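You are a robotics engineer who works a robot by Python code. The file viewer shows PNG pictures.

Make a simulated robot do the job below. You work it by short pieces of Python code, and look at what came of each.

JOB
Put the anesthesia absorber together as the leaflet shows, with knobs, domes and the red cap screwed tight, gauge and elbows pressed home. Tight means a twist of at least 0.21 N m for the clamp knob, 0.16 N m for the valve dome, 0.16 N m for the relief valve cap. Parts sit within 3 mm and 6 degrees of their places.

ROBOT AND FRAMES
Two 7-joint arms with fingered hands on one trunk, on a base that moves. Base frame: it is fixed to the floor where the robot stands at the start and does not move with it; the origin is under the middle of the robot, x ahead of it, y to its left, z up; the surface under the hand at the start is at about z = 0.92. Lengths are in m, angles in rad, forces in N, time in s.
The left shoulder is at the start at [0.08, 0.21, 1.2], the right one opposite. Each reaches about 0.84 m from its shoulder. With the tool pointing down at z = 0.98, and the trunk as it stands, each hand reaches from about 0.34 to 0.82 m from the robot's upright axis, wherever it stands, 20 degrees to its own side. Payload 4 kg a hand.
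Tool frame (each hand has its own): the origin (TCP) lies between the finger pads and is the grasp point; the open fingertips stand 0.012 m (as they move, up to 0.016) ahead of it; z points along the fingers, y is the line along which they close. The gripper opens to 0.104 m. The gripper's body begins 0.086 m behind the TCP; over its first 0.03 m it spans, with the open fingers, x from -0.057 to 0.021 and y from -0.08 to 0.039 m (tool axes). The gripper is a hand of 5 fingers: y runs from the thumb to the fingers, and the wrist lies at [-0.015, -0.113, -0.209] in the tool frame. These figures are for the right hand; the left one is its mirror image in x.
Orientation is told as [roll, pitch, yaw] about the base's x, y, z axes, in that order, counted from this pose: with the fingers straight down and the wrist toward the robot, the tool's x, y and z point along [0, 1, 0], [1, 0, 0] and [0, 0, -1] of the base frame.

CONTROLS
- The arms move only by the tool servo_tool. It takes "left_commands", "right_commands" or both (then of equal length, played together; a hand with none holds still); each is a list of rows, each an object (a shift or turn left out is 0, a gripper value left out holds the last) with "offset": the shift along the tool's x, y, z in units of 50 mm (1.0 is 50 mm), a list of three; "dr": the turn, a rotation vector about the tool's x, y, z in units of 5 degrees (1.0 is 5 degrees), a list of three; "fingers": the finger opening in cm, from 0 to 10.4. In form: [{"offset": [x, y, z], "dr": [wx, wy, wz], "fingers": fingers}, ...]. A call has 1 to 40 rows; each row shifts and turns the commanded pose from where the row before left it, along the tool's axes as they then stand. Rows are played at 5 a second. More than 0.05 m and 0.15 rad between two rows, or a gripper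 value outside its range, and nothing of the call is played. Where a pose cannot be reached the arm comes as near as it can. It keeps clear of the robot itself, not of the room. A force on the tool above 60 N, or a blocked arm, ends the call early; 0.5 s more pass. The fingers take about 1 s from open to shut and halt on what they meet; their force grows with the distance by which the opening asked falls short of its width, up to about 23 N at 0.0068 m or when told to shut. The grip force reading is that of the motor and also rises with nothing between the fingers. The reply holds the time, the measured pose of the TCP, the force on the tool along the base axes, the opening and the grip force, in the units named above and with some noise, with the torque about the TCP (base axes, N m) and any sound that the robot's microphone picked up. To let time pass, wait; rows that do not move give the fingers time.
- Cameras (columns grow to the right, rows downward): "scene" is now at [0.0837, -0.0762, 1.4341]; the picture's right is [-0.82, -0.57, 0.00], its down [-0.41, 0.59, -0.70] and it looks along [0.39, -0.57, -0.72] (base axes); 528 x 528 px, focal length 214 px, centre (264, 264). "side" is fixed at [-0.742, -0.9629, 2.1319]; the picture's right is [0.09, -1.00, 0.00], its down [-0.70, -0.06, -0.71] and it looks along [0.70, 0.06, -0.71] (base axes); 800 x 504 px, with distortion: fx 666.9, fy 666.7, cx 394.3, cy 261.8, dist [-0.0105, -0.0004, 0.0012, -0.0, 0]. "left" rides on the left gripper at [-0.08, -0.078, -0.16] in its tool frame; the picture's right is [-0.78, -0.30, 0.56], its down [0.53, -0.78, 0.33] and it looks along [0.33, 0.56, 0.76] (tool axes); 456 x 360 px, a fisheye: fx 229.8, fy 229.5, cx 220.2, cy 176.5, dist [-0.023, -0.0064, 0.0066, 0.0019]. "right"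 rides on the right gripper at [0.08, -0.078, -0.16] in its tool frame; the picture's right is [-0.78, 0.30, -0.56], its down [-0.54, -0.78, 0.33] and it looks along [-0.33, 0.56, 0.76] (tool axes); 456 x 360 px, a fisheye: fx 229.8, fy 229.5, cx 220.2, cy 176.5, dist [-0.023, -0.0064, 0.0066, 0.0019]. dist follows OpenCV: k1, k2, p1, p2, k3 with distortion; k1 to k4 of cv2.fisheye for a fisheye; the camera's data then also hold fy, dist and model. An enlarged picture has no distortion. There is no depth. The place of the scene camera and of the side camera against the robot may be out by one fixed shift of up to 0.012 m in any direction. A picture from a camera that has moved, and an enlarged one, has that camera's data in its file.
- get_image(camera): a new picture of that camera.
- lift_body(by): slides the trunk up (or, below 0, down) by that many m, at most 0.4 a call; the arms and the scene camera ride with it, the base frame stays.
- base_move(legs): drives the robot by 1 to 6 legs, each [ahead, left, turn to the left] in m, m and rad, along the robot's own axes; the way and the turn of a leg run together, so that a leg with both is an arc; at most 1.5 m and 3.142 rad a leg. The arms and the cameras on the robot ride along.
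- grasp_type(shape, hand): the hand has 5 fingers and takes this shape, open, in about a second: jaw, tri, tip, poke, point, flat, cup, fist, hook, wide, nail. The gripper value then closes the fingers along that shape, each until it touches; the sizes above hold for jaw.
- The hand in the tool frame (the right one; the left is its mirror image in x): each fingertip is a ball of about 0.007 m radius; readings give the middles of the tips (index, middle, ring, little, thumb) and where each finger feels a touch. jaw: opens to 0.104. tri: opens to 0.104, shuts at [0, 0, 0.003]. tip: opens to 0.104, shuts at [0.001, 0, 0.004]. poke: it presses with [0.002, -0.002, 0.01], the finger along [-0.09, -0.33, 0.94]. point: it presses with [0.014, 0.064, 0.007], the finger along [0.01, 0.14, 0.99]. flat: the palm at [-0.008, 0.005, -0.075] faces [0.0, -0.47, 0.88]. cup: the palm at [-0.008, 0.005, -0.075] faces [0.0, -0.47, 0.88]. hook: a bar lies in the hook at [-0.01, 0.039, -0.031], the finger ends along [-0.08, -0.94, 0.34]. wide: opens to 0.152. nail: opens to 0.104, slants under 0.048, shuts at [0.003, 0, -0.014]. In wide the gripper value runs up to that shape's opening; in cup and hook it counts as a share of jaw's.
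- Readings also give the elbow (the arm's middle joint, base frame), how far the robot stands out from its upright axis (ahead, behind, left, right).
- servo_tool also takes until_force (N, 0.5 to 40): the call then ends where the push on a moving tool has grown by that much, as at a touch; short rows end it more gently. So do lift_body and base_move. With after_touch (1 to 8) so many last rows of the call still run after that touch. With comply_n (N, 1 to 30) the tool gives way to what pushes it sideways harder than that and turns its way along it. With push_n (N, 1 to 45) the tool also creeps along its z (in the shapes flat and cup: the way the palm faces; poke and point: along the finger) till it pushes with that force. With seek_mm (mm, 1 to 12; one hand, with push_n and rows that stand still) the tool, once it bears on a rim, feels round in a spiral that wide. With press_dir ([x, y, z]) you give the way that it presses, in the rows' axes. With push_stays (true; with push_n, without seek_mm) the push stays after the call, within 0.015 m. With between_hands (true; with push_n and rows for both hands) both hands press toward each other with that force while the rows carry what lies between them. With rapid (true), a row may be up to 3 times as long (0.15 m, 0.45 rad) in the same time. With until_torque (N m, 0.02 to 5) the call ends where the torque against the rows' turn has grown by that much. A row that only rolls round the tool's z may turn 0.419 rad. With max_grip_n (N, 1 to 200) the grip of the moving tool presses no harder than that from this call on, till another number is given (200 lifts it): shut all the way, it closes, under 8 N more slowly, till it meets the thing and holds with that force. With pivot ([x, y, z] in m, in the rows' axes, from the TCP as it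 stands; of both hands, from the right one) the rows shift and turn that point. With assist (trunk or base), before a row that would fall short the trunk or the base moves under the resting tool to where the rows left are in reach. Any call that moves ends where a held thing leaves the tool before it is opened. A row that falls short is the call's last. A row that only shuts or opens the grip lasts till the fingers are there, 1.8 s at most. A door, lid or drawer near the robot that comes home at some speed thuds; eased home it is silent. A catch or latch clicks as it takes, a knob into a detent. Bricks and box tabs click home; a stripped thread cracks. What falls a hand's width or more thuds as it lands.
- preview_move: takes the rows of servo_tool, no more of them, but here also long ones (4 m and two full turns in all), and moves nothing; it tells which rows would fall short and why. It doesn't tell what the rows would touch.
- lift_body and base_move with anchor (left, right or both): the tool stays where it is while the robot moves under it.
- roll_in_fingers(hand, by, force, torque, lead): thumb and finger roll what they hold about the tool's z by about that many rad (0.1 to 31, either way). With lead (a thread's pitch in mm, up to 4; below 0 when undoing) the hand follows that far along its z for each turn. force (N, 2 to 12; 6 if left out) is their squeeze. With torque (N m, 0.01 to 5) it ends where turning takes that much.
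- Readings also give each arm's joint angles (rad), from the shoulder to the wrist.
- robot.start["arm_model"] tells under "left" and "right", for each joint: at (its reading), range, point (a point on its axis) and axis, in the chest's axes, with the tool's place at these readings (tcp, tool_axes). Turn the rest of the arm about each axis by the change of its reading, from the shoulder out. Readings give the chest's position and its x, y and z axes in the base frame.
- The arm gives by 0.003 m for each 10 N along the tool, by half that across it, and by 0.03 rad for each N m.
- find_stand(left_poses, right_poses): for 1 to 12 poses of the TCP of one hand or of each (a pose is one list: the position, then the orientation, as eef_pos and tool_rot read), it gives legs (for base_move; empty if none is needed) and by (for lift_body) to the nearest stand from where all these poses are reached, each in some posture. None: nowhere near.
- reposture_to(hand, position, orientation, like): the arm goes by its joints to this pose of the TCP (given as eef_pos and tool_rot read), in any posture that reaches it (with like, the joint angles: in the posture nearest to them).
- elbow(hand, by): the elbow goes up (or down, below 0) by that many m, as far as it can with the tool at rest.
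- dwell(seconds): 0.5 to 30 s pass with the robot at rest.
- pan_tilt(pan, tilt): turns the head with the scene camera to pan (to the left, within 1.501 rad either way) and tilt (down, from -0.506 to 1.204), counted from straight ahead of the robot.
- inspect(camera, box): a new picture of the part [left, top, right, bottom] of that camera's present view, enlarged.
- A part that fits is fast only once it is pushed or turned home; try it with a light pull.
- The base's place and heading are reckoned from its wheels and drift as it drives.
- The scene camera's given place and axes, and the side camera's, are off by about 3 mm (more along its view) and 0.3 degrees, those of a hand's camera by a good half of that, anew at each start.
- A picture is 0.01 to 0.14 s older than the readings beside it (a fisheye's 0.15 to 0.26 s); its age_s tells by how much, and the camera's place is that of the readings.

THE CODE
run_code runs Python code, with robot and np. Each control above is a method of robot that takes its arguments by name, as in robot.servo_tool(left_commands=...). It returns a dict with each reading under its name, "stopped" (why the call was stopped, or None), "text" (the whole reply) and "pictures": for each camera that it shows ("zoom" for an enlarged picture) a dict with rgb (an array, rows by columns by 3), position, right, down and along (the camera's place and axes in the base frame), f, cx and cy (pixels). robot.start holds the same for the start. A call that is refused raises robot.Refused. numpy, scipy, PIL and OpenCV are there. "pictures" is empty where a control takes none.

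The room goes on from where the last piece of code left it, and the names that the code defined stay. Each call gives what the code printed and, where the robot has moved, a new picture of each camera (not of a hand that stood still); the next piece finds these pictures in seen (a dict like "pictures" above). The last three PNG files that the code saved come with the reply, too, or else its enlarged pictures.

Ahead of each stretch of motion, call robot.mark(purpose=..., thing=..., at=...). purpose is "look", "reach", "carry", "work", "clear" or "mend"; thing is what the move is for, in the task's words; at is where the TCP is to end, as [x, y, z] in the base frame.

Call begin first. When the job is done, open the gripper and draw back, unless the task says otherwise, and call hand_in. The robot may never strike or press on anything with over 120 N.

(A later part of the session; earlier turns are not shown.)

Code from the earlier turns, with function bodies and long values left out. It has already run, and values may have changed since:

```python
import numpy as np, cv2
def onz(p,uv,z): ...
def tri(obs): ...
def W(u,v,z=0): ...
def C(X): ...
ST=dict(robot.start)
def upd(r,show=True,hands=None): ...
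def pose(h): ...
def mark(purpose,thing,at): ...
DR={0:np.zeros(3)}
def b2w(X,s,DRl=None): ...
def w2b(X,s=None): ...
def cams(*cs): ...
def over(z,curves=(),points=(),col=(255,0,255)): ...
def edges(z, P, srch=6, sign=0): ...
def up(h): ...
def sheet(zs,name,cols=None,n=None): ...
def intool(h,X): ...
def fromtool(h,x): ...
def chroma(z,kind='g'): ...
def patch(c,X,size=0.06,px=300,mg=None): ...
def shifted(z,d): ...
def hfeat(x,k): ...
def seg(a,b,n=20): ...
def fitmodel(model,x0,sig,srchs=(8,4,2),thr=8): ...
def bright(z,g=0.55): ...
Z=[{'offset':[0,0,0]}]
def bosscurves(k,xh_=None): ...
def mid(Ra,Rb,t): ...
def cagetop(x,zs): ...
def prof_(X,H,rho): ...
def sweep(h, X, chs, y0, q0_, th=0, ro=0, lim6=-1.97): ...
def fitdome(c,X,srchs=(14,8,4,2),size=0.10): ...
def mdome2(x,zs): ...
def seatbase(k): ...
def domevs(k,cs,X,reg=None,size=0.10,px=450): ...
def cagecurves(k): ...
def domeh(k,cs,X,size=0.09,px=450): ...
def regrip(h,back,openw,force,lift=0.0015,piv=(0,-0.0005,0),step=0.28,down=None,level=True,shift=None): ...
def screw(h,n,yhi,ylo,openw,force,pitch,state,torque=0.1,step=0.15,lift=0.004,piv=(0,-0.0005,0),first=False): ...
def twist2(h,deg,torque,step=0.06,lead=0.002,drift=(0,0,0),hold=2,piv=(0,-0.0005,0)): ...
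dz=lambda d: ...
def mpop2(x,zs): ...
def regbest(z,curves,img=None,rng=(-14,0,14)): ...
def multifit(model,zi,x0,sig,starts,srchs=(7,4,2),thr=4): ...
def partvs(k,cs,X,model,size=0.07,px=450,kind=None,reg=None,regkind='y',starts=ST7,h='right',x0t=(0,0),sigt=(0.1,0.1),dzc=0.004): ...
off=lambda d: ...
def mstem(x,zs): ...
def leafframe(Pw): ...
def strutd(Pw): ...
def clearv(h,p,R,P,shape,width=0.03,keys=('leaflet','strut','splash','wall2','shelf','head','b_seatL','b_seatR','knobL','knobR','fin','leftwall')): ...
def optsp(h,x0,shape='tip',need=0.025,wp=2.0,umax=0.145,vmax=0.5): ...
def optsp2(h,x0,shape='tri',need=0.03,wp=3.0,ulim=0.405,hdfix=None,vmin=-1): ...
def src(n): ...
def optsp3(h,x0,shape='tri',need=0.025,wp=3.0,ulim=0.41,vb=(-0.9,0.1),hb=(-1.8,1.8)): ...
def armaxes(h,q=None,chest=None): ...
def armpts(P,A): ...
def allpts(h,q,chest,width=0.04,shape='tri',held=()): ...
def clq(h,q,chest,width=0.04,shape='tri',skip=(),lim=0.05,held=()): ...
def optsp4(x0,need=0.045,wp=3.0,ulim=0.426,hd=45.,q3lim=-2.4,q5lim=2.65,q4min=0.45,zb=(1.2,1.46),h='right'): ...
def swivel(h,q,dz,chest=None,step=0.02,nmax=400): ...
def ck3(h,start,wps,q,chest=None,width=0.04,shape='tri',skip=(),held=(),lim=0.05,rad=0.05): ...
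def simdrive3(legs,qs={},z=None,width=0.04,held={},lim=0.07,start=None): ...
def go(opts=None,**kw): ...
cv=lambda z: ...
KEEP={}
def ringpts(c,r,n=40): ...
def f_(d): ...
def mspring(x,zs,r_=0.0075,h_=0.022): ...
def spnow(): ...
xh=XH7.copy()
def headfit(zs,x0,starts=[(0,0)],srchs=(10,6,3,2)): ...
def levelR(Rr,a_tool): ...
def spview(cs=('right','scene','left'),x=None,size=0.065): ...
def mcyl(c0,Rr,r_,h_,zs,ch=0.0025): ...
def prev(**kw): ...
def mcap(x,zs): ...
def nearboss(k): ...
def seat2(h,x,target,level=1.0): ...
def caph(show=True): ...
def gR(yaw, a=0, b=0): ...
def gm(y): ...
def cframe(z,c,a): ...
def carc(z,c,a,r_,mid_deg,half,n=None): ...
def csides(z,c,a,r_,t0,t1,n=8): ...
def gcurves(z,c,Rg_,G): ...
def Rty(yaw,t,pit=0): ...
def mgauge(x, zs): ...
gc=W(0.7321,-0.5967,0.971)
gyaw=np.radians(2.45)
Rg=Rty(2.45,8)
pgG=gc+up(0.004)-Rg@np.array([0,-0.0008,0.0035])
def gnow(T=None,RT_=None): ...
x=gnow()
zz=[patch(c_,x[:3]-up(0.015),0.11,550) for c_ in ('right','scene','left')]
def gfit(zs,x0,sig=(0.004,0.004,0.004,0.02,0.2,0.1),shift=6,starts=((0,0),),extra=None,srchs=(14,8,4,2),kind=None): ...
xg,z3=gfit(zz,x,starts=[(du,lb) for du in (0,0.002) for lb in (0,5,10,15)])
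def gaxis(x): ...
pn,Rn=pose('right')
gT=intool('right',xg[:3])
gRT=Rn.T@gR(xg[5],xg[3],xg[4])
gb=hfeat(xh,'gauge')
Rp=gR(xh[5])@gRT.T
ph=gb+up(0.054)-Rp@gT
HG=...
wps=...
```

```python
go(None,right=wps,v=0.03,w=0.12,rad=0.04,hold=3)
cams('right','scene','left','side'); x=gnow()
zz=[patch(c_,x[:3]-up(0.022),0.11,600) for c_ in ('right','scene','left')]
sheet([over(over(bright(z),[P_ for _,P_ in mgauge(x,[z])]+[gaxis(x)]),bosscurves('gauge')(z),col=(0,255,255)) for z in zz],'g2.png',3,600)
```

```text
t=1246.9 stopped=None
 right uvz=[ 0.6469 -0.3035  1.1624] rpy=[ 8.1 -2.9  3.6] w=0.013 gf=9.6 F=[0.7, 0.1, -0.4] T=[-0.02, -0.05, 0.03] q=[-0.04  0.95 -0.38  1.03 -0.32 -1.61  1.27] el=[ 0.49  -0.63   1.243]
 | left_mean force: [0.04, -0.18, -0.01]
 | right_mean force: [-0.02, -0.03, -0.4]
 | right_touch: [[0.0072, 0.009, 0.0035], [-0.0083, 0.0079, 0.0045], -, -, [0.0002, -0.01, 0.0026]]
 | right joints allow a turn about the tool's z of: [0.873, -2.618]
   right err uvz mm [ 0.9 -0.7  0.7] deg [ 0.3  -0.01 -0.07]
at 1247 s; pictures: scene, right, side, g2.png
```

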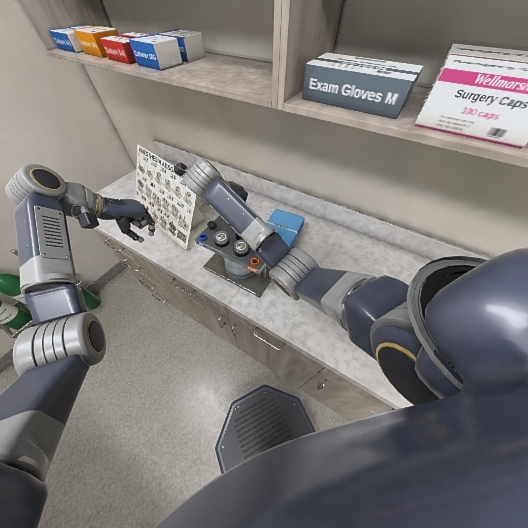

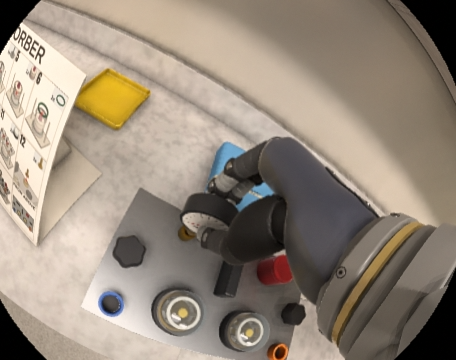

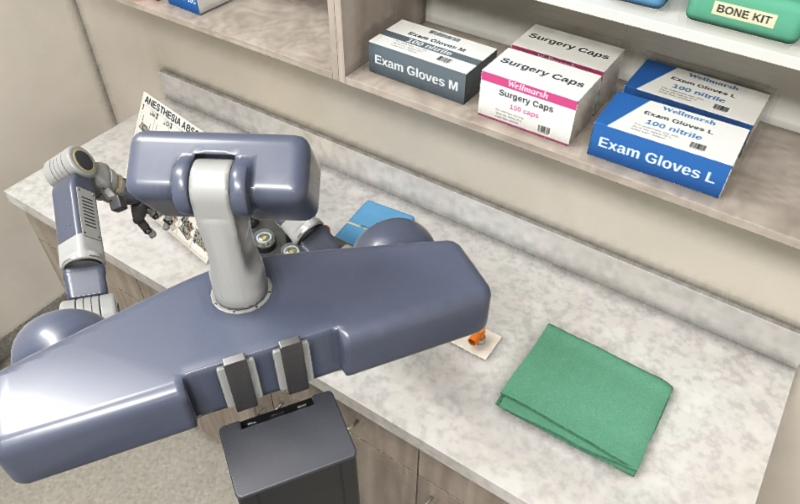

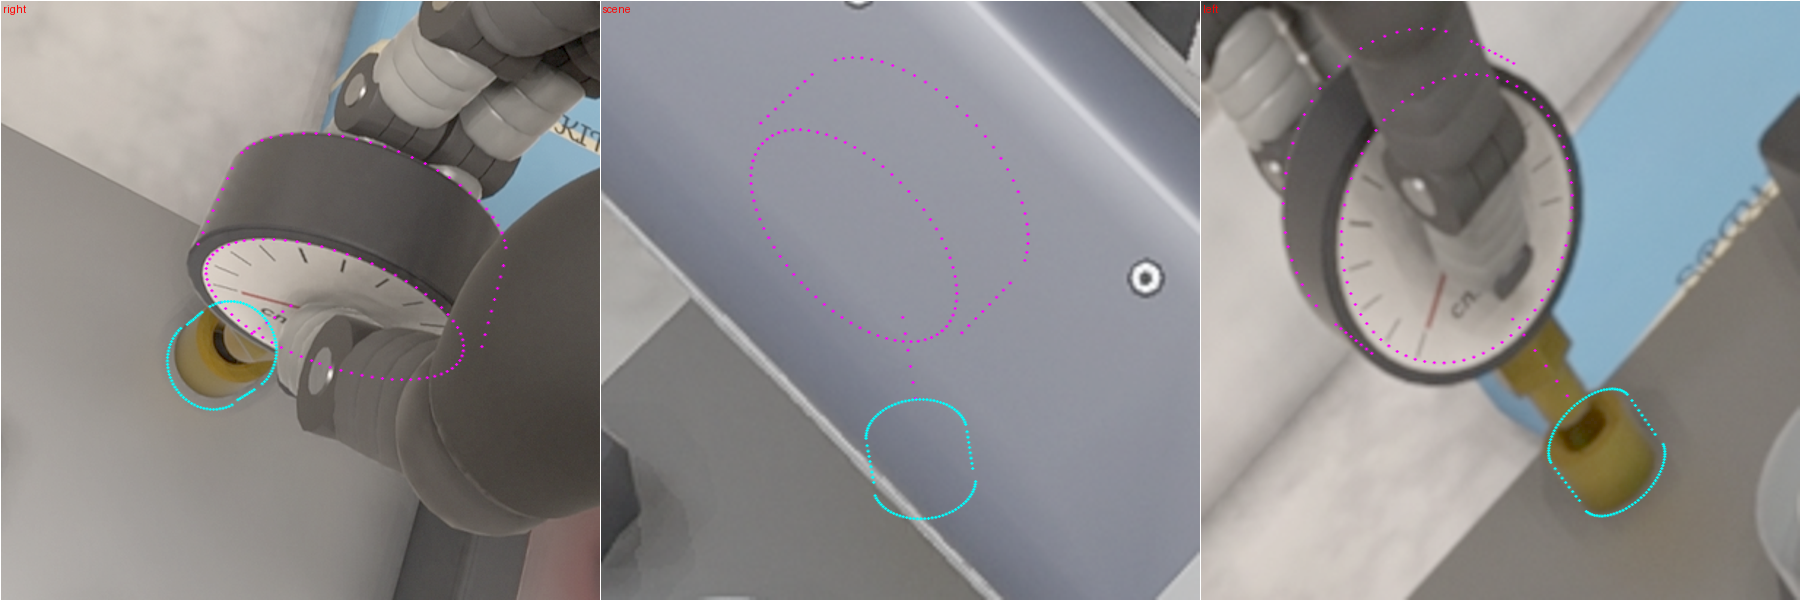

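```python
zb=[patch(c_,gb+up(0.006),0.045,700) for c_ in ('right','left')]
sheet([bright(z) for z in zb],'g2.png',2,700)
for z in zb:
    d=C(np.array(z['position'])-gb); print(z['cam'],np.linalg.norm(d).round(3),np.degrees(np.arctan2(d[1],d[0])).round(),np.degrees(np.arcsin(d[2]/np.linalg.norm(d))).round())
```

```text
right 0.252 152.0 66.0
left 0.418 173.0 36.0
at 1247 s; pictures: g2.png
```

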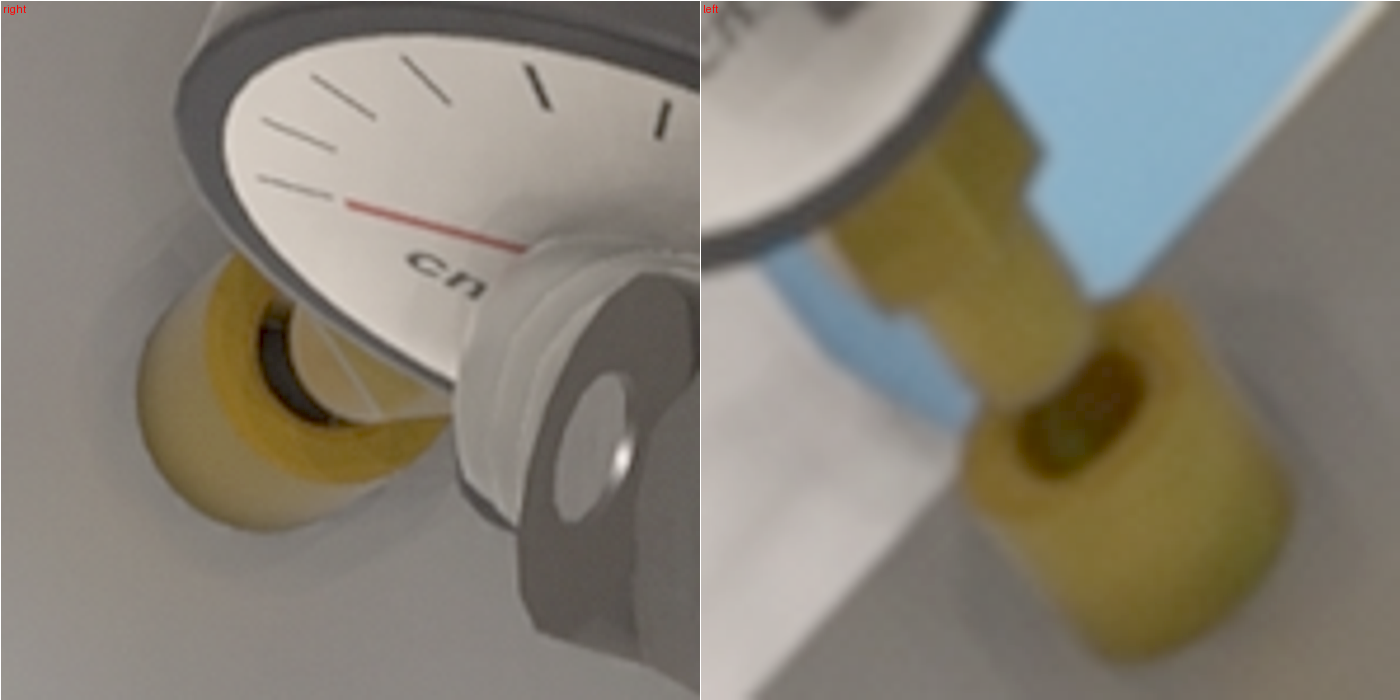

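```python
UP=np.array([0,0,1.])
def gboss(z,ro,ri):
    return [carc(z,gb-up(0.0125),UP,ro,0,80)]+csides(z,gb,UP,ro,-0.011,-0.001,10)+[carc(z,gb,UP,ri,0,75 if z['cam']=='right' else 110)]
def mb(y): return [(shifted(z,y[2*i:2*i+2]),P_) for i,z in enumerate(zb) for P_ in gboss(z,y[4],y[5])]
best=None
for a in (-10,5):
  for b in (-10,0,10):
    y,q=fitmodel(mb,[a,b,0,0,0.0087,0.0052],[15]*4+[0.001,0.001],srchs=(16,8,4,2),thr=2)
    sc=np.concatenate([np.minimum(edges(z,P_,1.5)[2],30) for z,P_ in mb(y)]).mean()
    if best is None or sc>best[0]: best=(sc,y,q)
yb=best[1]; print(yb,best[2]); zb2=[shifted(z,yb[2*i:2*i+2]) for i,z in enumerate(zb)]; RO,RI=yb[4:6]
# drum in the same registration (pixel shifts scaled to the wider patches)
zz2=[shifted(z,yb[2*i:2*i+2]*z['f']/zb[i]['f']) for i,z in enumerate([zz[0],zz[2]])]
xg,z3=gfit(zz2,x,shift=1,starts=[(du,lb) for du in (-0.001,0.001) for lb in (-3,0,3)],srchs=(8,4,2))
ax_=gR(xg[5],xg[3],xg[4])[:,2]
def gstem(z,tip,a,rs): return [carc(z,tip,a,rs,0,60)]+(csides(z,tip,a,rs,0.003,0.008,10) if z['cam']!='right' else [])
ys,q=fitmodel(lambda y:[(z,P_) for z in zb2 for P_ in gstem(z,y[:3],ax_,y[3])],np.r_[gb+up(0.005),0.0048],[0.003]*3+[0.0005],srchs=(16,8,4,2),thr=2); print('tip',C(ys[:3]-gb)*1000,ys[3],q,'centre',C(xg[:3]-gb)*1000)
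sheet([over(over(bright(z),gboss(z,RO,RI),col=(0,255,255)),gstem(z,ys[:3],ax_,ys[3])) for z in zb2]+[over(bright(z),[P_ for _,P_ in mgauge(xg,[z])]+[gaxis(xg)]) for z in z3],'g2.png',2,600)
```

```text
[  8.6378 -21.9368 -13.9826  -0.9034   0.0089   0.0048] (164, 0.06)
[ 0.6465 -0.3009  1.1553] [0.3 1.  2.6] [ 1.1  0.2 -0.4  1. ] (175, 0.24) 21.3
tip [-1.5883 -0.0619  7.3639] 0.004557295816898275 (66, 0.07) centre [-0.8588 -0.2517 54.266 ]
at 1247 s; pictures: g2.png
```

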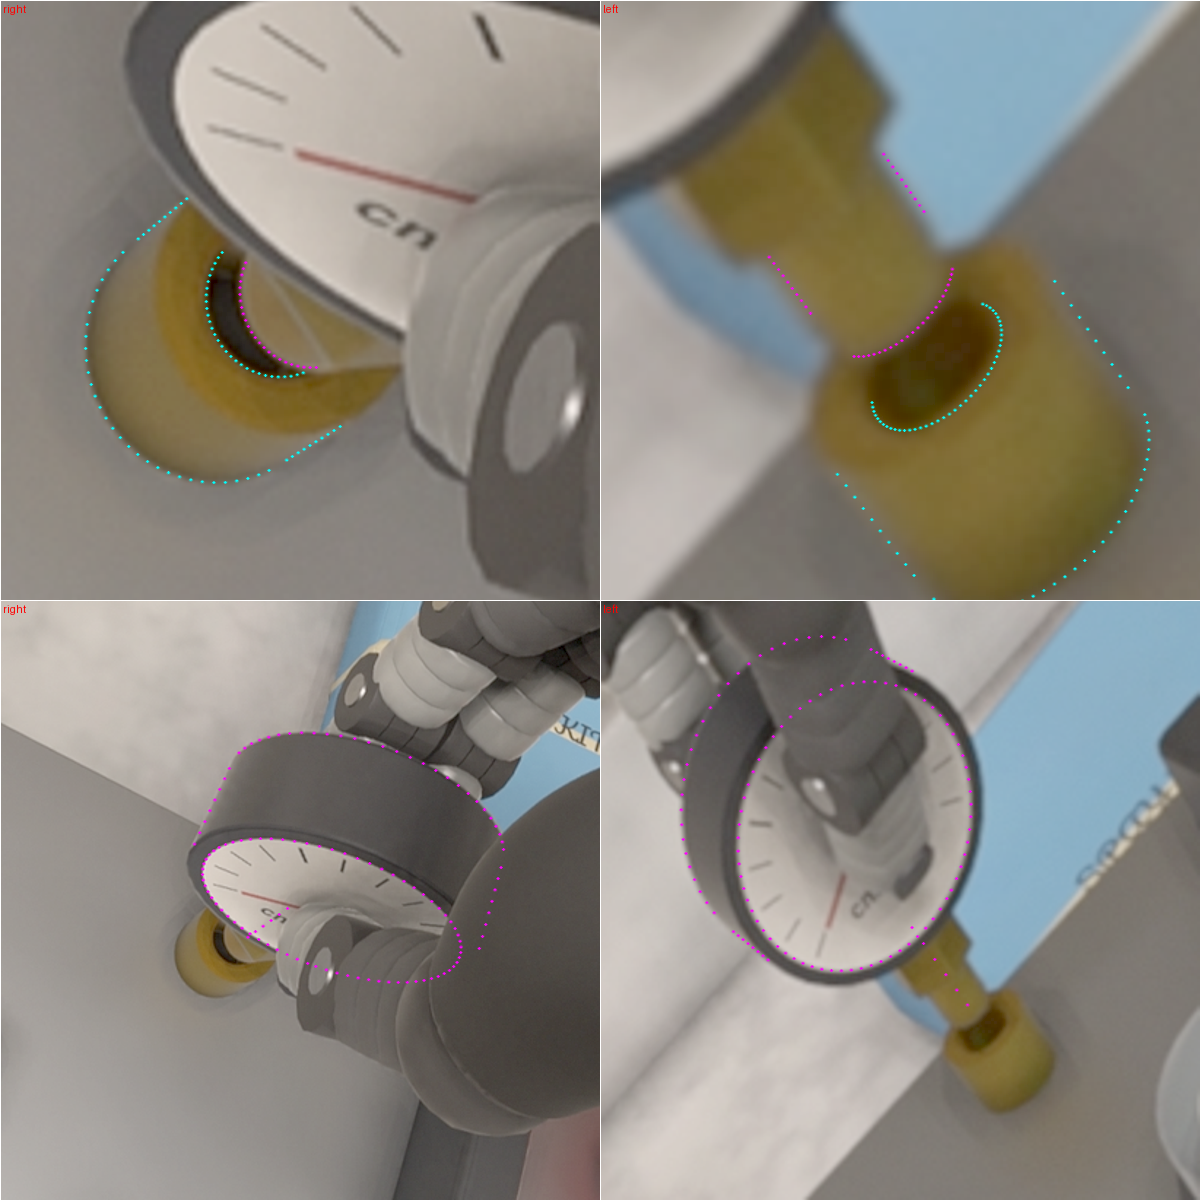

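```python
tipT=intool('right',ys[:3]); gT=intool('right',xg[:3]); pn,Rn=pose('right'); gRT=Rn.T@gR(xg[5],xg[3],xg[4])
Rp=gR(xh[5])@gRT.T; p1=gb+up(0.0028)-Rp@tipT
go({'until_force':3},right=[(p1,Rp)],v=0.003,hold=3)
def stemvs(show=True):
    global zb,zb2
    cams('right','left'); zb=[patch(c_,gb+up(0.004),0.045,700) for c_ in ('right','left')]; best=None
    m=lambda y:mb(np.r_[y,RO,RI]); zb2=[]
    for i,z in enumerate(zb):
        best=None
        for a in (-15,0,15):
            for b in (-20,-5,10):
                mm=lambda y:[(shifted(z,y),P_) for P_ in gboss(z,RO,RI)]
                y,q=fitmodel(mm,[a,b],[20,20],srchs=(12,6,3,2),thr=2); sc=np.concatenate([np.minimum(edges(z_,P_,1.5)[2],30) for z_,P_ in mm(y)]).mean()
                if best is None or sc>best[0]: best=(sc,y,q)
        print(z['cam'],best[1].round(1),best[2]); zb2.append(shifted(z,best[1]))
    a_=pose('right')[1]@gRT[:,2]
    y,q=fitmodel(lambda y:[(z,P_) for z in zb2 for P_ in gstem(z,y[:3],a_,0.00456)],fromtool('right',tipT),[0.002]*3,srchs=(12,6,3,2),thr=2); print('tip',(C(y-gb)*1000).round(1),q,'predicted',(C(fromtool('right',tipT)-gb)*1000).round(1))
    sheet([over(over(bright(z),gboss(z,RO,RI),col=(0,255,255)),gstem(z,y,a_,0.00456)) for z in zb2],'g2.png',2,600); return y
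tp=stemvs()
```

```text
t=1248.1 stopped=None
 right uvz=[ 0.6473 -0.3022  1.1582] rpy=[ 7.6 -3.7  4.1] w=0.0137 gf=10.2 F=[-0.3, -0.2, -1.0] T=[-0.01, -0.02, 0.02] q=[-0.05  0.95 -0.39  1.03 -0.33 -1.6   1.27] el=[ 0.491 -0.633  1.238]
 | left_mean force: [-0.08, 0.19, 0.05]
 | right_mean force: [-0.09, 0.12, -0.34]
 | right_touch: [[0.0089, 0.0083, 0.0028], [-0.0095, 0.0075, 0.004], -, -, [0.0002, -0.0105, 0.0032]]
 | right joints allow a turn about the tool's z of: [0.873, -2.618]
   right err uvz mm [-0.3  0.9  0.3] deg [-0.23  0.12 -0.02]
right [  9.3 -13.6] (80, 0.12)
left [-14.3   3.1] (84, 0.03)
tip [-0.8  0.4  4.4] (68, 0.05) predicted [-0.4  0.7  3.1]
at 1248 s; pictures: scene, right, side, g2.png
```

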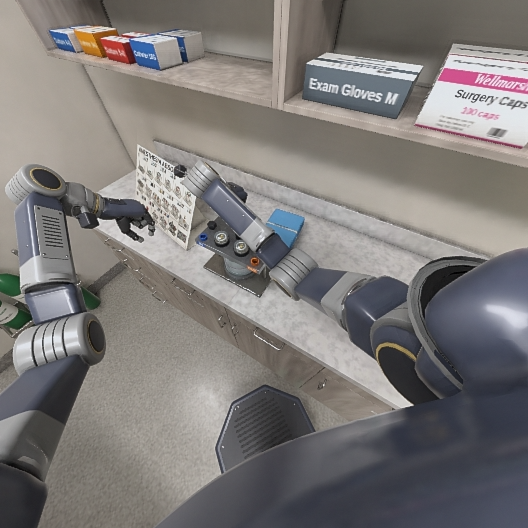

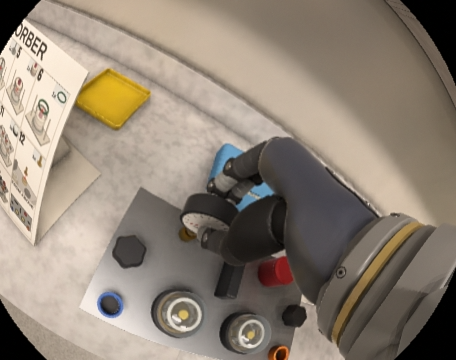

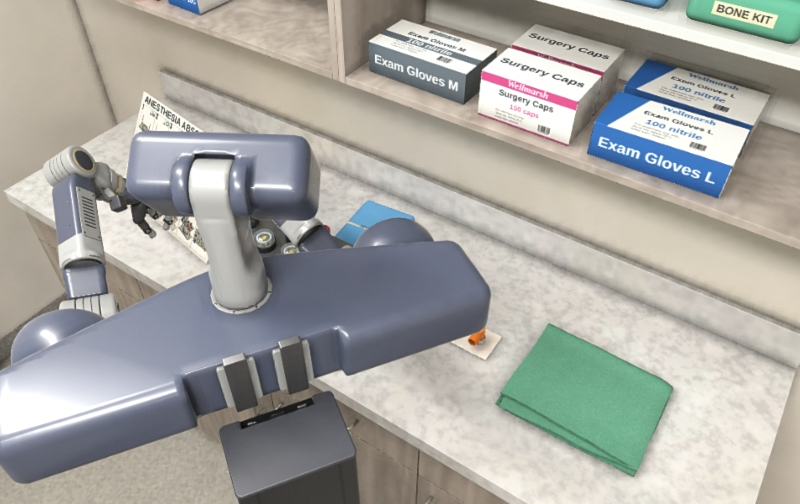

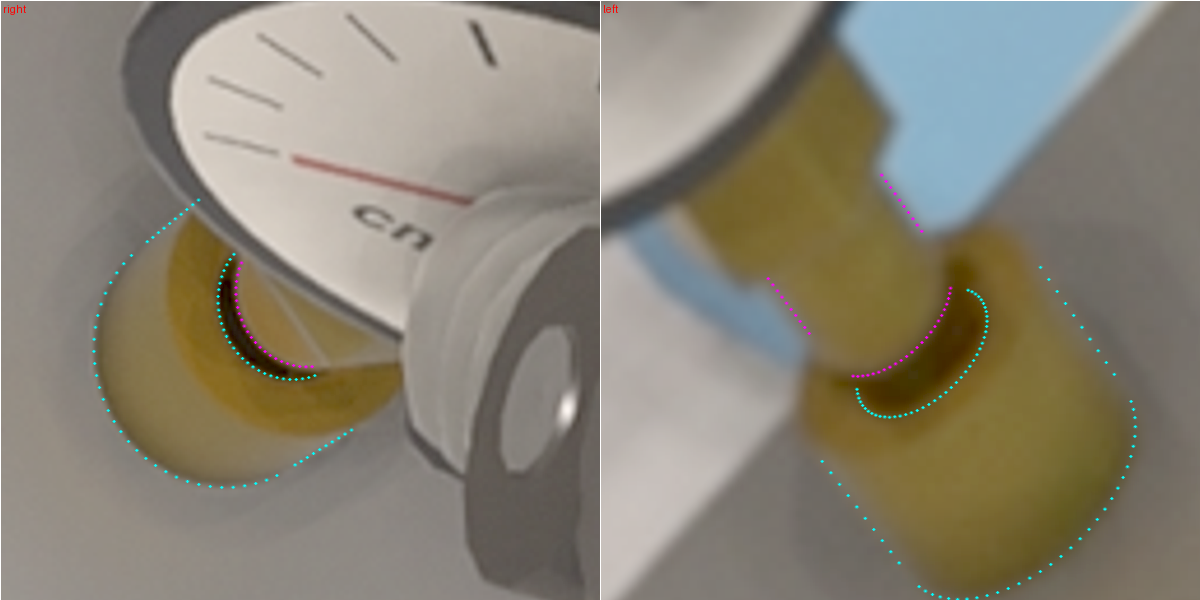

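```python
pn,Rn=pose('right'); tipT=intool('right',tp); d=gb-tp; d[2]=0; zg0=pn[2]-(tp[2]-gb[2])
go({'until_force':4},right=[(pn+d-up(0.002),Rn),(pn+d-up(0.018),Rn)],v=0.002,rad=0.0005,hold=2)
print('depth mm',(zg0-pose('right')[0][2])*1000,ST.get('heard'))
cams('right','left'); zb=[patch(c_,gb+up(0.006),0.05,600) for c_ in ('right','left')]; sheet([bright(z) for z in zb],'g2.png',2,600)
```

```text
t=1251.2 stopped=stopped in row 13 (right hand): the force on the tool changed by as much as was asked; the commanded pose now lies on the row's line, as far along as the tool got
 right uvz=[ 0.6489 -0.3019  1.1427] rpy=[ 7.6 -3.6  4.3] w=0.0136 gf=10.4 F=[0.5, 1.1, 0.2] T=[0.02, -0.02, -0.02] q=[-0.04  0.92 -0.39  1.01 -0.33 -1.56  1.28] el=[ 0.488 -0.636  1.233]
 | right_touch: [[0.0095, 0.0089, 0.0033], [-0.0089, 0.0081, 0.0027], -, -, [-0.0008, -0.0099, 0.0029]]
 | right joints allow a turn about the tool's z of: [0.873, -2.618]
 | heard: snap
   right err uvz mm [0.8 0.7 2.5] deg [0.05 0.12 0.23]
depth mm 11.089105996747284 snap
at 1251 s; pictures: scene, right, side, g2.png
```

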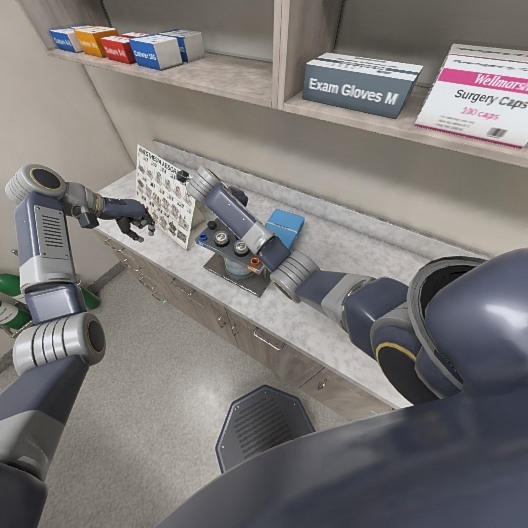

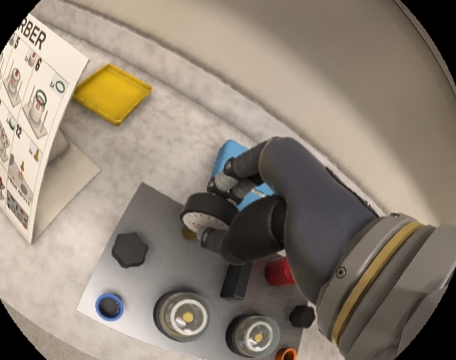

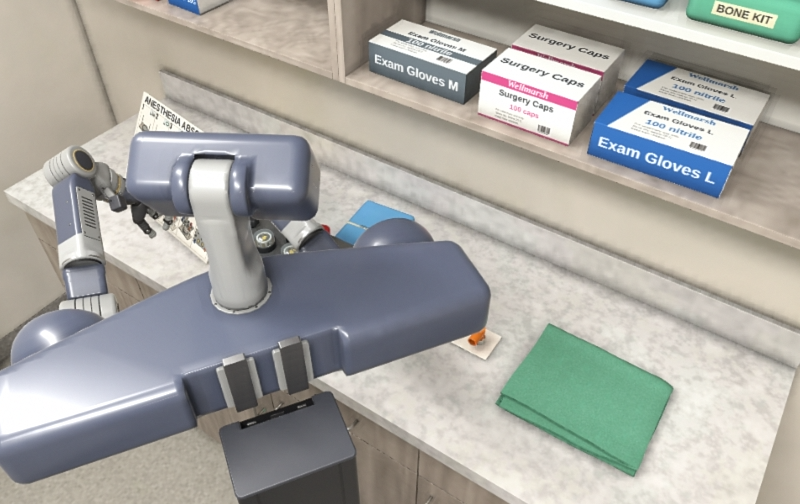

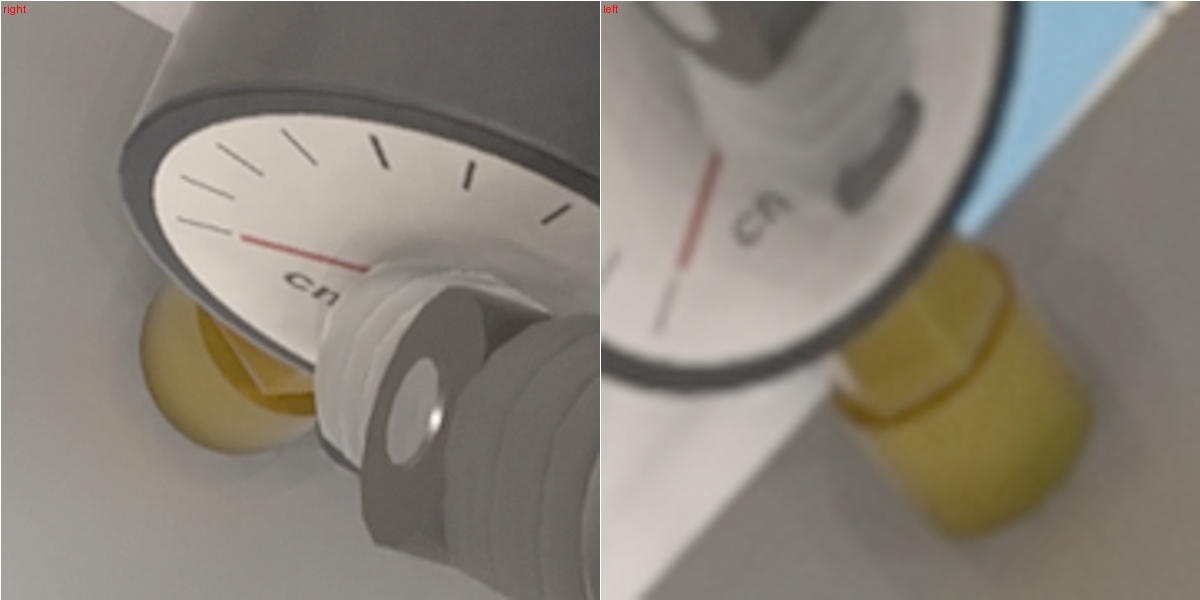

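```python
def presspull(h='right',F=9,Fp=2.5,grip=None):
    pn,Rn=pose(h); ST.pop('heard',None); o={'until_force':F}
    if grip: o['max_grip_n']=grip
    go(o,**{h:[(pn-up(0.006),Rn)]},v=0.001,hold=1); p1=pose(h)[0]; print('pressed %.1f mm'%((pn[2]-p1[2])*1000),ST.get('heard'))
    r=robot.dwell(seconds=0.5); upd(r,False); F0=r[h+'_mean force']; print('hold',F0)
    return pn,F0
mark('work','gauge',pose('right')[0])
pn,F0=presspull(grip=14)
```

```text
t=1253.3 stopped=None
 right uvz=[ 0.6478 -0.3028  1.1434] rpy=[ 8.  -3.8  4. ] w=0.0131 gf=14.0 F=[-1.1, -2.6, 8.7] T=[0.02, 0.01, -0.04] q=[-0.05  0.92 -0.39  1.   -0.34 -1.55  1.29] el=[ 0.485 -0.636  1.234]
 | right_touch: [[0.0098, 0.0089, 0.0041], [-0.0078, 0.0076, 0.0027], -, -, [-0.0004, -0.0101, 0.0027]]
 | right joints allow a turn about the tool's z of: [0.698, -2.443]
   right err uvz mm [-1.1 -0.9  6.7] deg [ 0.36 -0.2  -0.26]
pressed -0.7 mm None
hold [-1.35, -2.45, 8.95]
at 1254 s; pictures: scene, side
```

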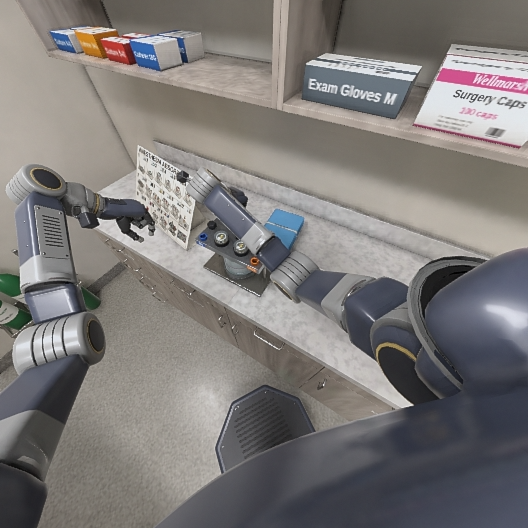

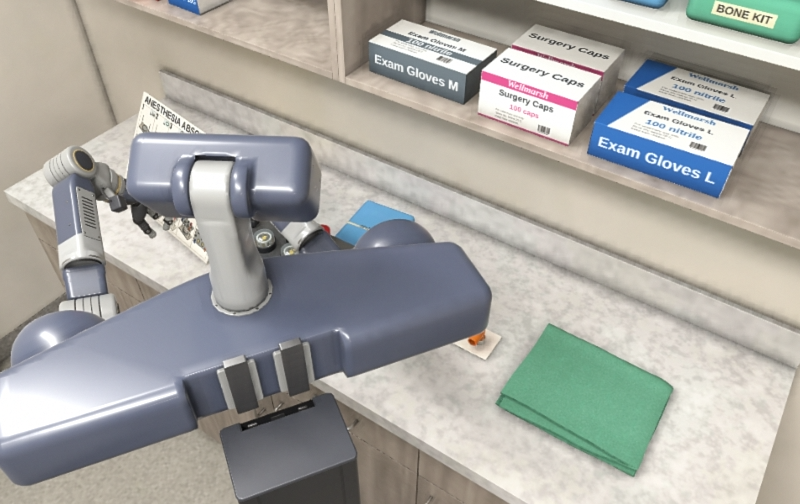

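```python
def rel(h,dz,n,hold=3,**o):
    Rn=pose(h)[1]; ST.pop('heard',None)
    r=robot.servo_tool(**{h+'_commands':[{'offset':[float(a) for a in Rn.T@up(dz/n)/0.05]} for _ in range(n)]+Z*hold},**o); upd(r,hands=[h]); return r
r=rel('right',0.0078,5); print(r.get('right_mean force'),r.get('heard'))
```

```text
t=1255.5 stopped=None
 right uvz=[ 0.6486 -0.3041  1.1443] rpy=[ 7.6 -3.7  4.1] w=0.0116 gf=14.0 F=[-1.2, -1.4, -0.2] T=[0.02, 0.02, -0.02] q=[-0.05  0.92 -0.39  1.01 -0.34 -1.56  1.28] el=[ 0.485 -0.636  1.235]
 | left_mean force: [0.31, -0.29, -0.16]
 | right_mean force: [-0.13, -1.82, -0.23]
 | right_touch: [[0.0087, 0.0089, 0.0043], [-0.0075, 0.0078, 0.004], -, -, [-0.0004, -0.0103, 0.0032]]
 | right joints allow a turn about the tool's z of: [0.873, -2.618]
[-0.13, -1.82, -0.23] None
at 1256 s; pictures: scene, side
```

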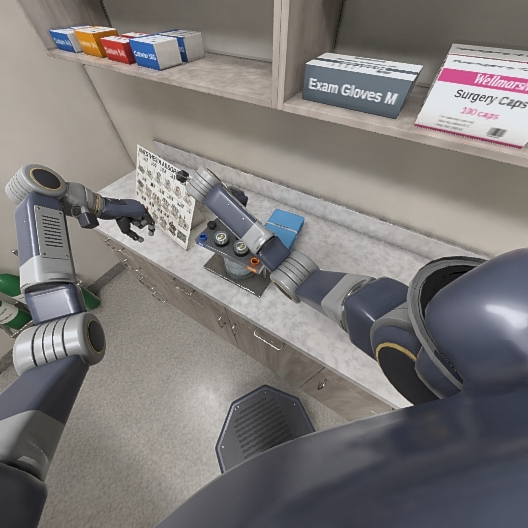

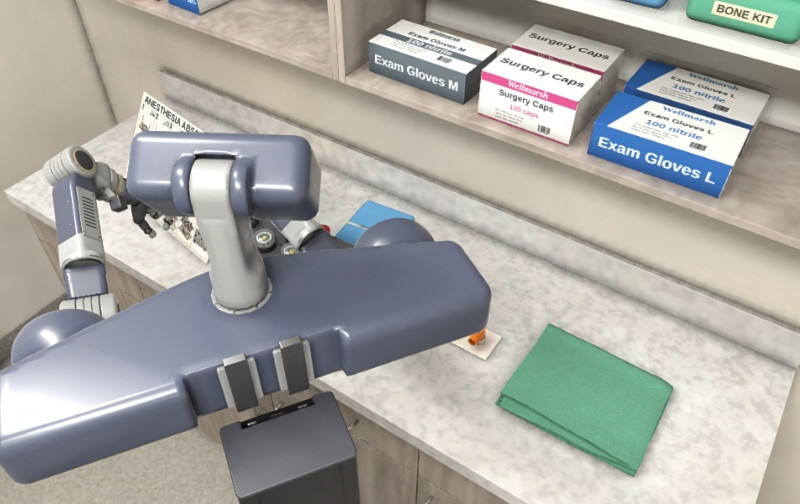

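```python
z_old=zb
r=rel('right',0.0025,3); print(r.get('right_mean force'),r.get('heard'))
cams('right','left'); zb=[patch(c_,gb+up(0.006),0.05,600) for c_ in ('right','left')]; sheet([bright(z) for z in (z_old[1],zb[1])],'g2.png',2,600)
```

```text
t=1256.8 stopped=None
 right uvz=[ 0.6486 -0.3039  1.1447] rpy=[ 7.5 -3.7  4.1] w=0.0121 gf=13.7 F=[-2.4, -2.3, -5.9] T=[-0.01, 0.03, -0.04] q=[-0.05  0.93 -0.39  1.01 -0.34 -1.57  1.28] el=[ 0.485 -0.636  1.235]
 | left_mean force: [-0.26, -0.17, -0.15]
 | right_mean force: [-0.65, -2.01, -5.02]
 | right_touch: [[0.0089, 0.0093, 0.0037], [-0.0081, 0.0077, 0.004], -, -, [0.0006, -0.0102, 0.0033]]
 | right joints allow a turn about the tool's z of: [0.873, -2.618]
[-0.65, -2.01, -5.02] None
at 1257 s; pictures: scene, side, g2.png
```

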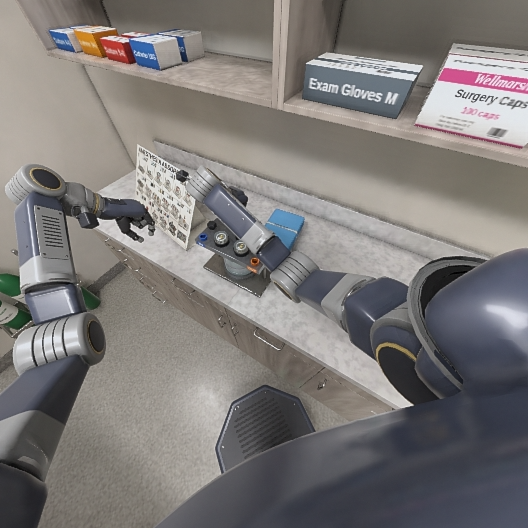

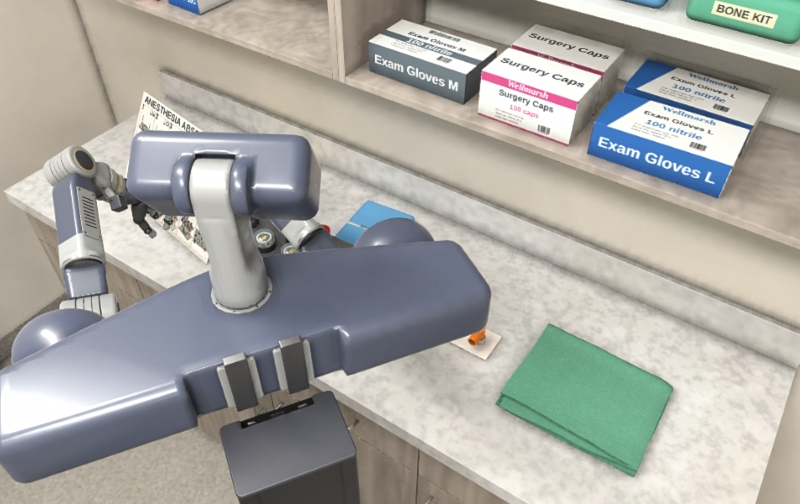

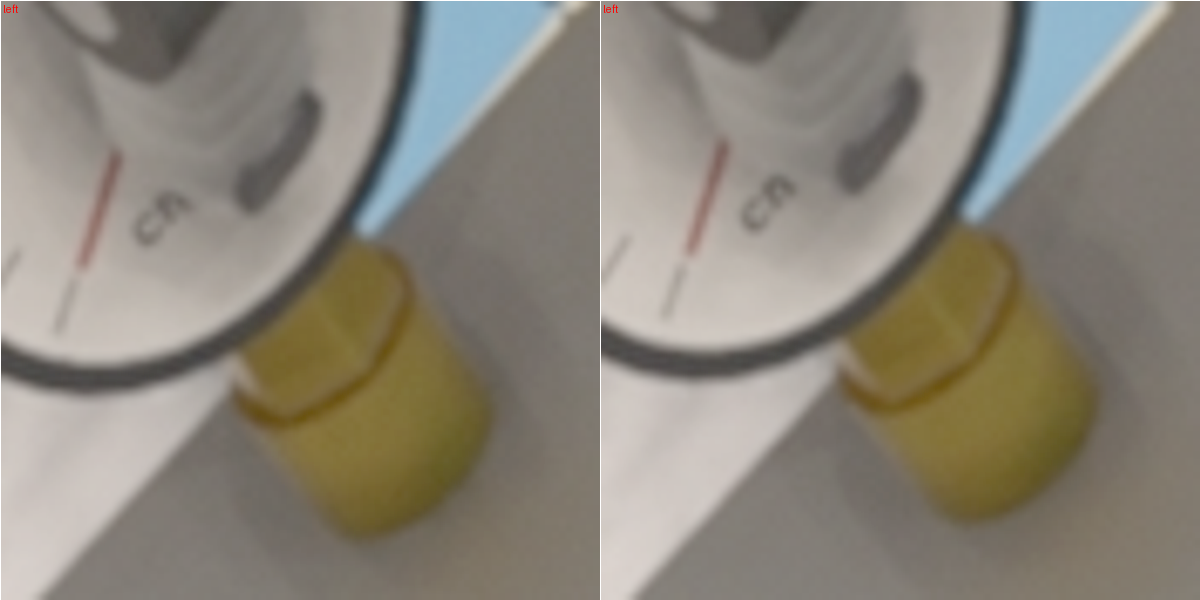

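```python
cams('scene','side','right')
EZ=[KEEP['blue'][0],KEEP['blue'][2],patch('scene',w2b(W(0.719,-0.72,0.95)),0.09,500),KEEP['orange'][0],patch('scene',w2b(W(0.72,-0.825,0.95)),0.09,500),patch('side',w2b(W(0.72,-0.825,0.95)),0.09,500)]
sheet([bright(z) for z in EZ],'g2.png',3,500)
```

```text
at 1257 s; pictures: g2.png
```

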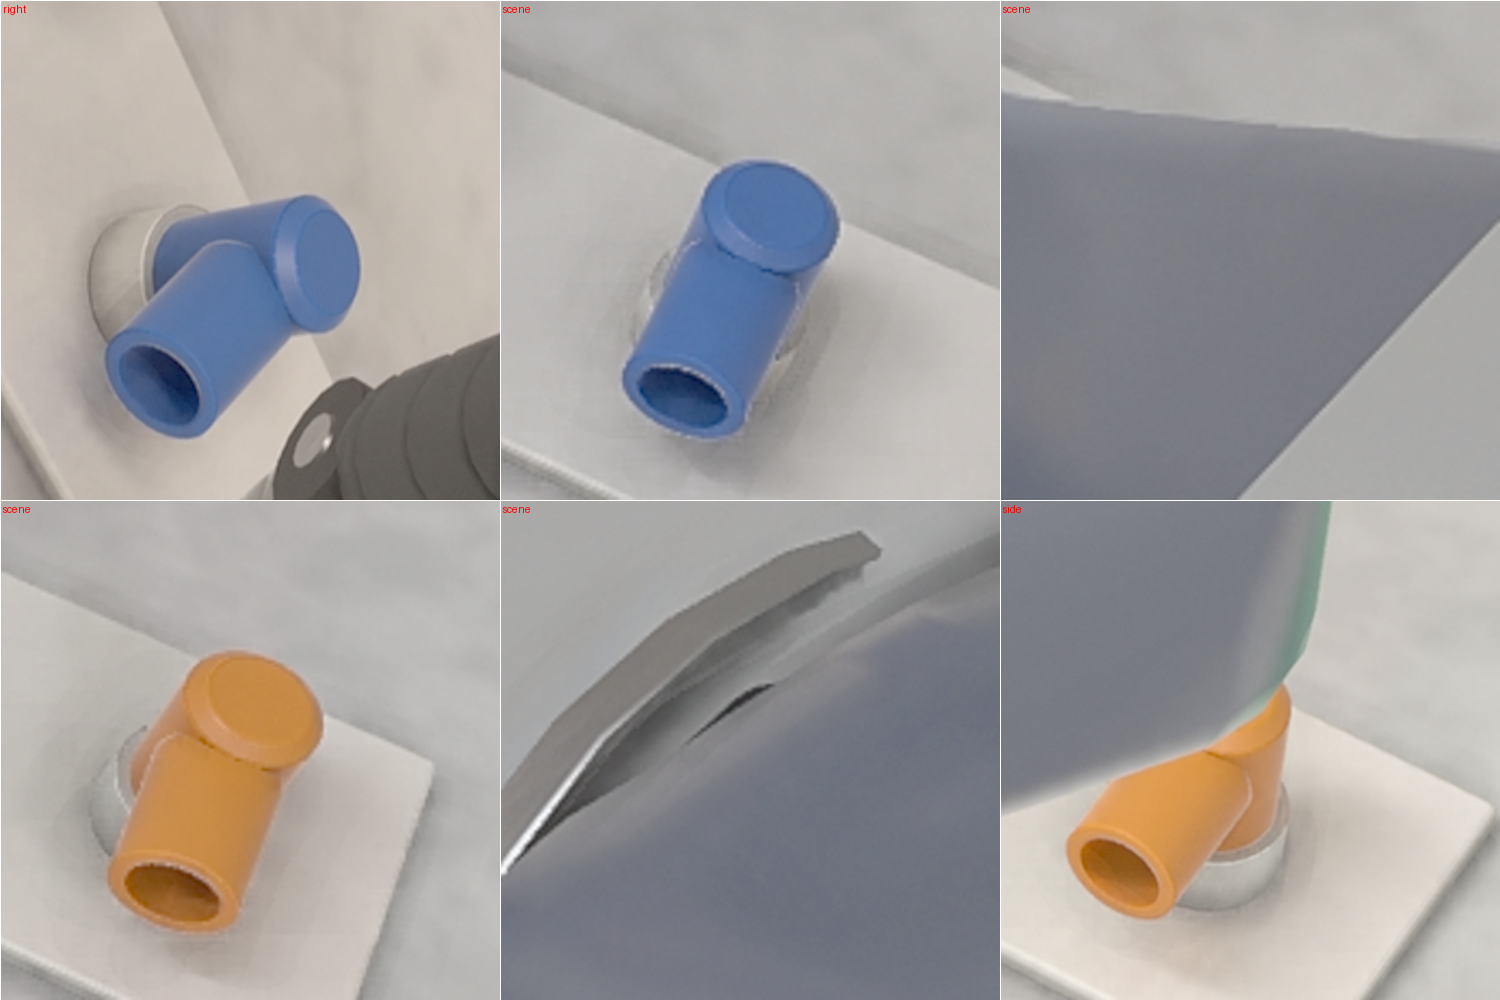

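```python
def rayhit(cam,Pts,c,a,r_,t0,t1):
    d=Pts-cam; d/=np.linalg.norm(d,axis=1)[:,None]; hit=np.zeros(len(Pts),bool); D=np.linalg.norm(c-cam)
    for s in np.linspace(D-0.06,D+0.06,241):
        X=cam+d*s-c; t=X@a; hit|=(t>t0)&(t<t1)&(np.linalg.norm(X-np.outer(t,a),axis=1)<r_)
    return hit
def ecurves(z,x,E,stem=None):
    rb,hb,ds,rs,Ls=E[:5]; Rg_=gR(x[5],x[3],x[4]); T=x[:3]; a=Rg_[:,2]; f=-Rg_[:,1]; S=T-a*ds
    cam=np.array(z['position']); sgn=(cam-S)@f>0
    cs=[carc(z,T-a*0.002,a,rb,180,88),carc(z,T-a*hb,a,rb,0,85)]+csides(z,T,a,rb,-hb+0.001,-0.003,14)+csides(z,S,f,rs,0.012,Ls-0.001,14)+[carc(z,S+f*(Ls-0.0005),f,rs,180 if sgn else 0,85)]
    if stem: cs+=[carc(z,T-a*(hb+stem[1]),a,stem[0],0,75)]+csides(z,T,a,stem[0],-hb-stem[1]+0.001,-hb,8)
    return np.concatenate(cs)
def emask(z,x,E,stem=None,sock=False):
    rb,hb,ds,rs,Ls=E[:5]; Rg_=gR(x[5],x[3],x[4]); T=x[:3]; a=Rg_[:,2]; f=-Rg_[:,1]; S=T-a*ds; cam=np.array(z['position']); P_=ecurves(z,x,E,stem)
    m=~rayhit(cam,P_,T,a,rb-0.0004,-hb+0.0004,-0.0024)&~rayhit(cam,P_,S,f,rs-0.0004,0,Ls-0.001)
    if stem: m&=~rayhit(cam,P_,T,a,stem[0]-0.0004,-hb-stem[1]+0.0004,-hb)
    return m
def runs(P_,m):
    out=[];cur=[]
    for i in range(len(P_)):
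        if m[i] and (not cur or np.linalg.norm(P_[i]-P_[cur[-1]])<0.0025): cur.append(i)
        else:
            if len(cur)>=3: out.append(cur)
            cur=[i] if m[i] else []
    if len(cur)>=3: out.append(cur)
    return out
tb=tri([(EZ[0],(328,262)),(EZ[1],(772-500,206))]); print(tb,C(b2w(tb[0],7)))
sb_=tri([(EZ[0],(160,385)),(EZ[1],(682-500,398))]); print(sb_,C(b2w(sb_[0],7)))
to=onz(EZ[3],(254,695-500),tb[0][2]); print(C(b2w(to,7)))
```

```text
(array([ 0.2832, -0.9756,  0.9723]), [0.0007, 0.0007]) [ 0.7118 -0.7205  0.9723]
(array([ 0.2516, -0.9594,  0.9589]), [0.0003, 0.0003]) [ 0.6764 -0.7211  0.9589]
[ 0.7143 -0.8188  0.9723]
at 1257 s; pictures: none, as the robot has not moved
```

```python
E0=np.array([0.0118,0.034,0.0135,0.011,0.0355])
views=[(chroma(EZ[0],'b'),0),(chroma(EZ[1],'b'),0),(chroma(EZ[3],'r'),1)]
def ex_(y,k,s): return np.r_[w2b(np.r_[y[3*k:3*k+2],y[6]],s),0,0,y[3*k+2]-DR[s][2]]
y0=np.r_[b2w(tb[0],7)[:2],0,b2w(to,7)[:2],0,0.9715,E0,np.zeros(4)]
for it in range(2):
    RUN=[runs(ecurves(z,ex_(y0,k,7),y0[7:12]),emask(z,ex_(y0,k,7),y0[7:12])) for z,k in views]
    def em(y):
        out=[]
        for i,(z,k) in enumerate(views):
            z2=shifted(z,y[12:14] if i==0 else y[14:16]); P_=ecurves(z,ex_(y,k,7),y[7:12]); out+=[(z2,P_[j]) for j in RUN[i]]
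        return out
    y0,q=fitmodel(em,y0,[0.004,0.004,0.1]*2+[0.002,0.001,0.003,0.002,0.001,0.003]+[5]*4,srchs=(12,6,3,2),thr=4)
    print(C(np.r_[y0[:2],y0[6]]),C(np.r_[y0[3:5],y0[6]]),np.degrees(y0[[2,5]]),y0[7:],q)
EE=y0[7:12].copy(); ELW={'blue':(np.r_[y0[:2],y0[6]],y0[2]),'orange':(np.r_[y0[3:5],y0[6]],y0[5])}
ims=[]
for i,(z,k) in enumerate(views):
    zo=[EZ[0],EZ[1],EZ[3]][i]; P_=ecurves(z,ex_(y0,k,7),EE); T=ex_(y0,k,7)[:3]
    ims.append(over(over(bright(shifted(zo,y0[12:14] if i==0 else y0[14:16])),[P_[j] for j in RUN[i]]),[ringpts(np.r_[T[:2],0.9365],0.0145),ringpts(np.r_[T[:2],0.9245],0.0145)],col=(0,255,255)))
sheet(ims,'g2.png',3,500)
```

```text
[ 0.7128 -0.721   0.9709] [ 0.7137 -0.8203  0.9709] [0.6419 0.5688] [ 0.0114  0.0298  0.0134  0.0105  0.0355 -1.0082  2.9645 -1.4901 -3.1535] (378, 0.18)
[ 0.7132 -0.7212  0.9704] [ 0.7141 -0.8206  0.9704] [0.6281 0.5538] [ 0.0114  0.0296  0.0132  0.0105  0.0356 -0.745   3.1118 -2.4586 -3.455 ] (383, 0.19)
at 1257 s; pictures: g2.png
```

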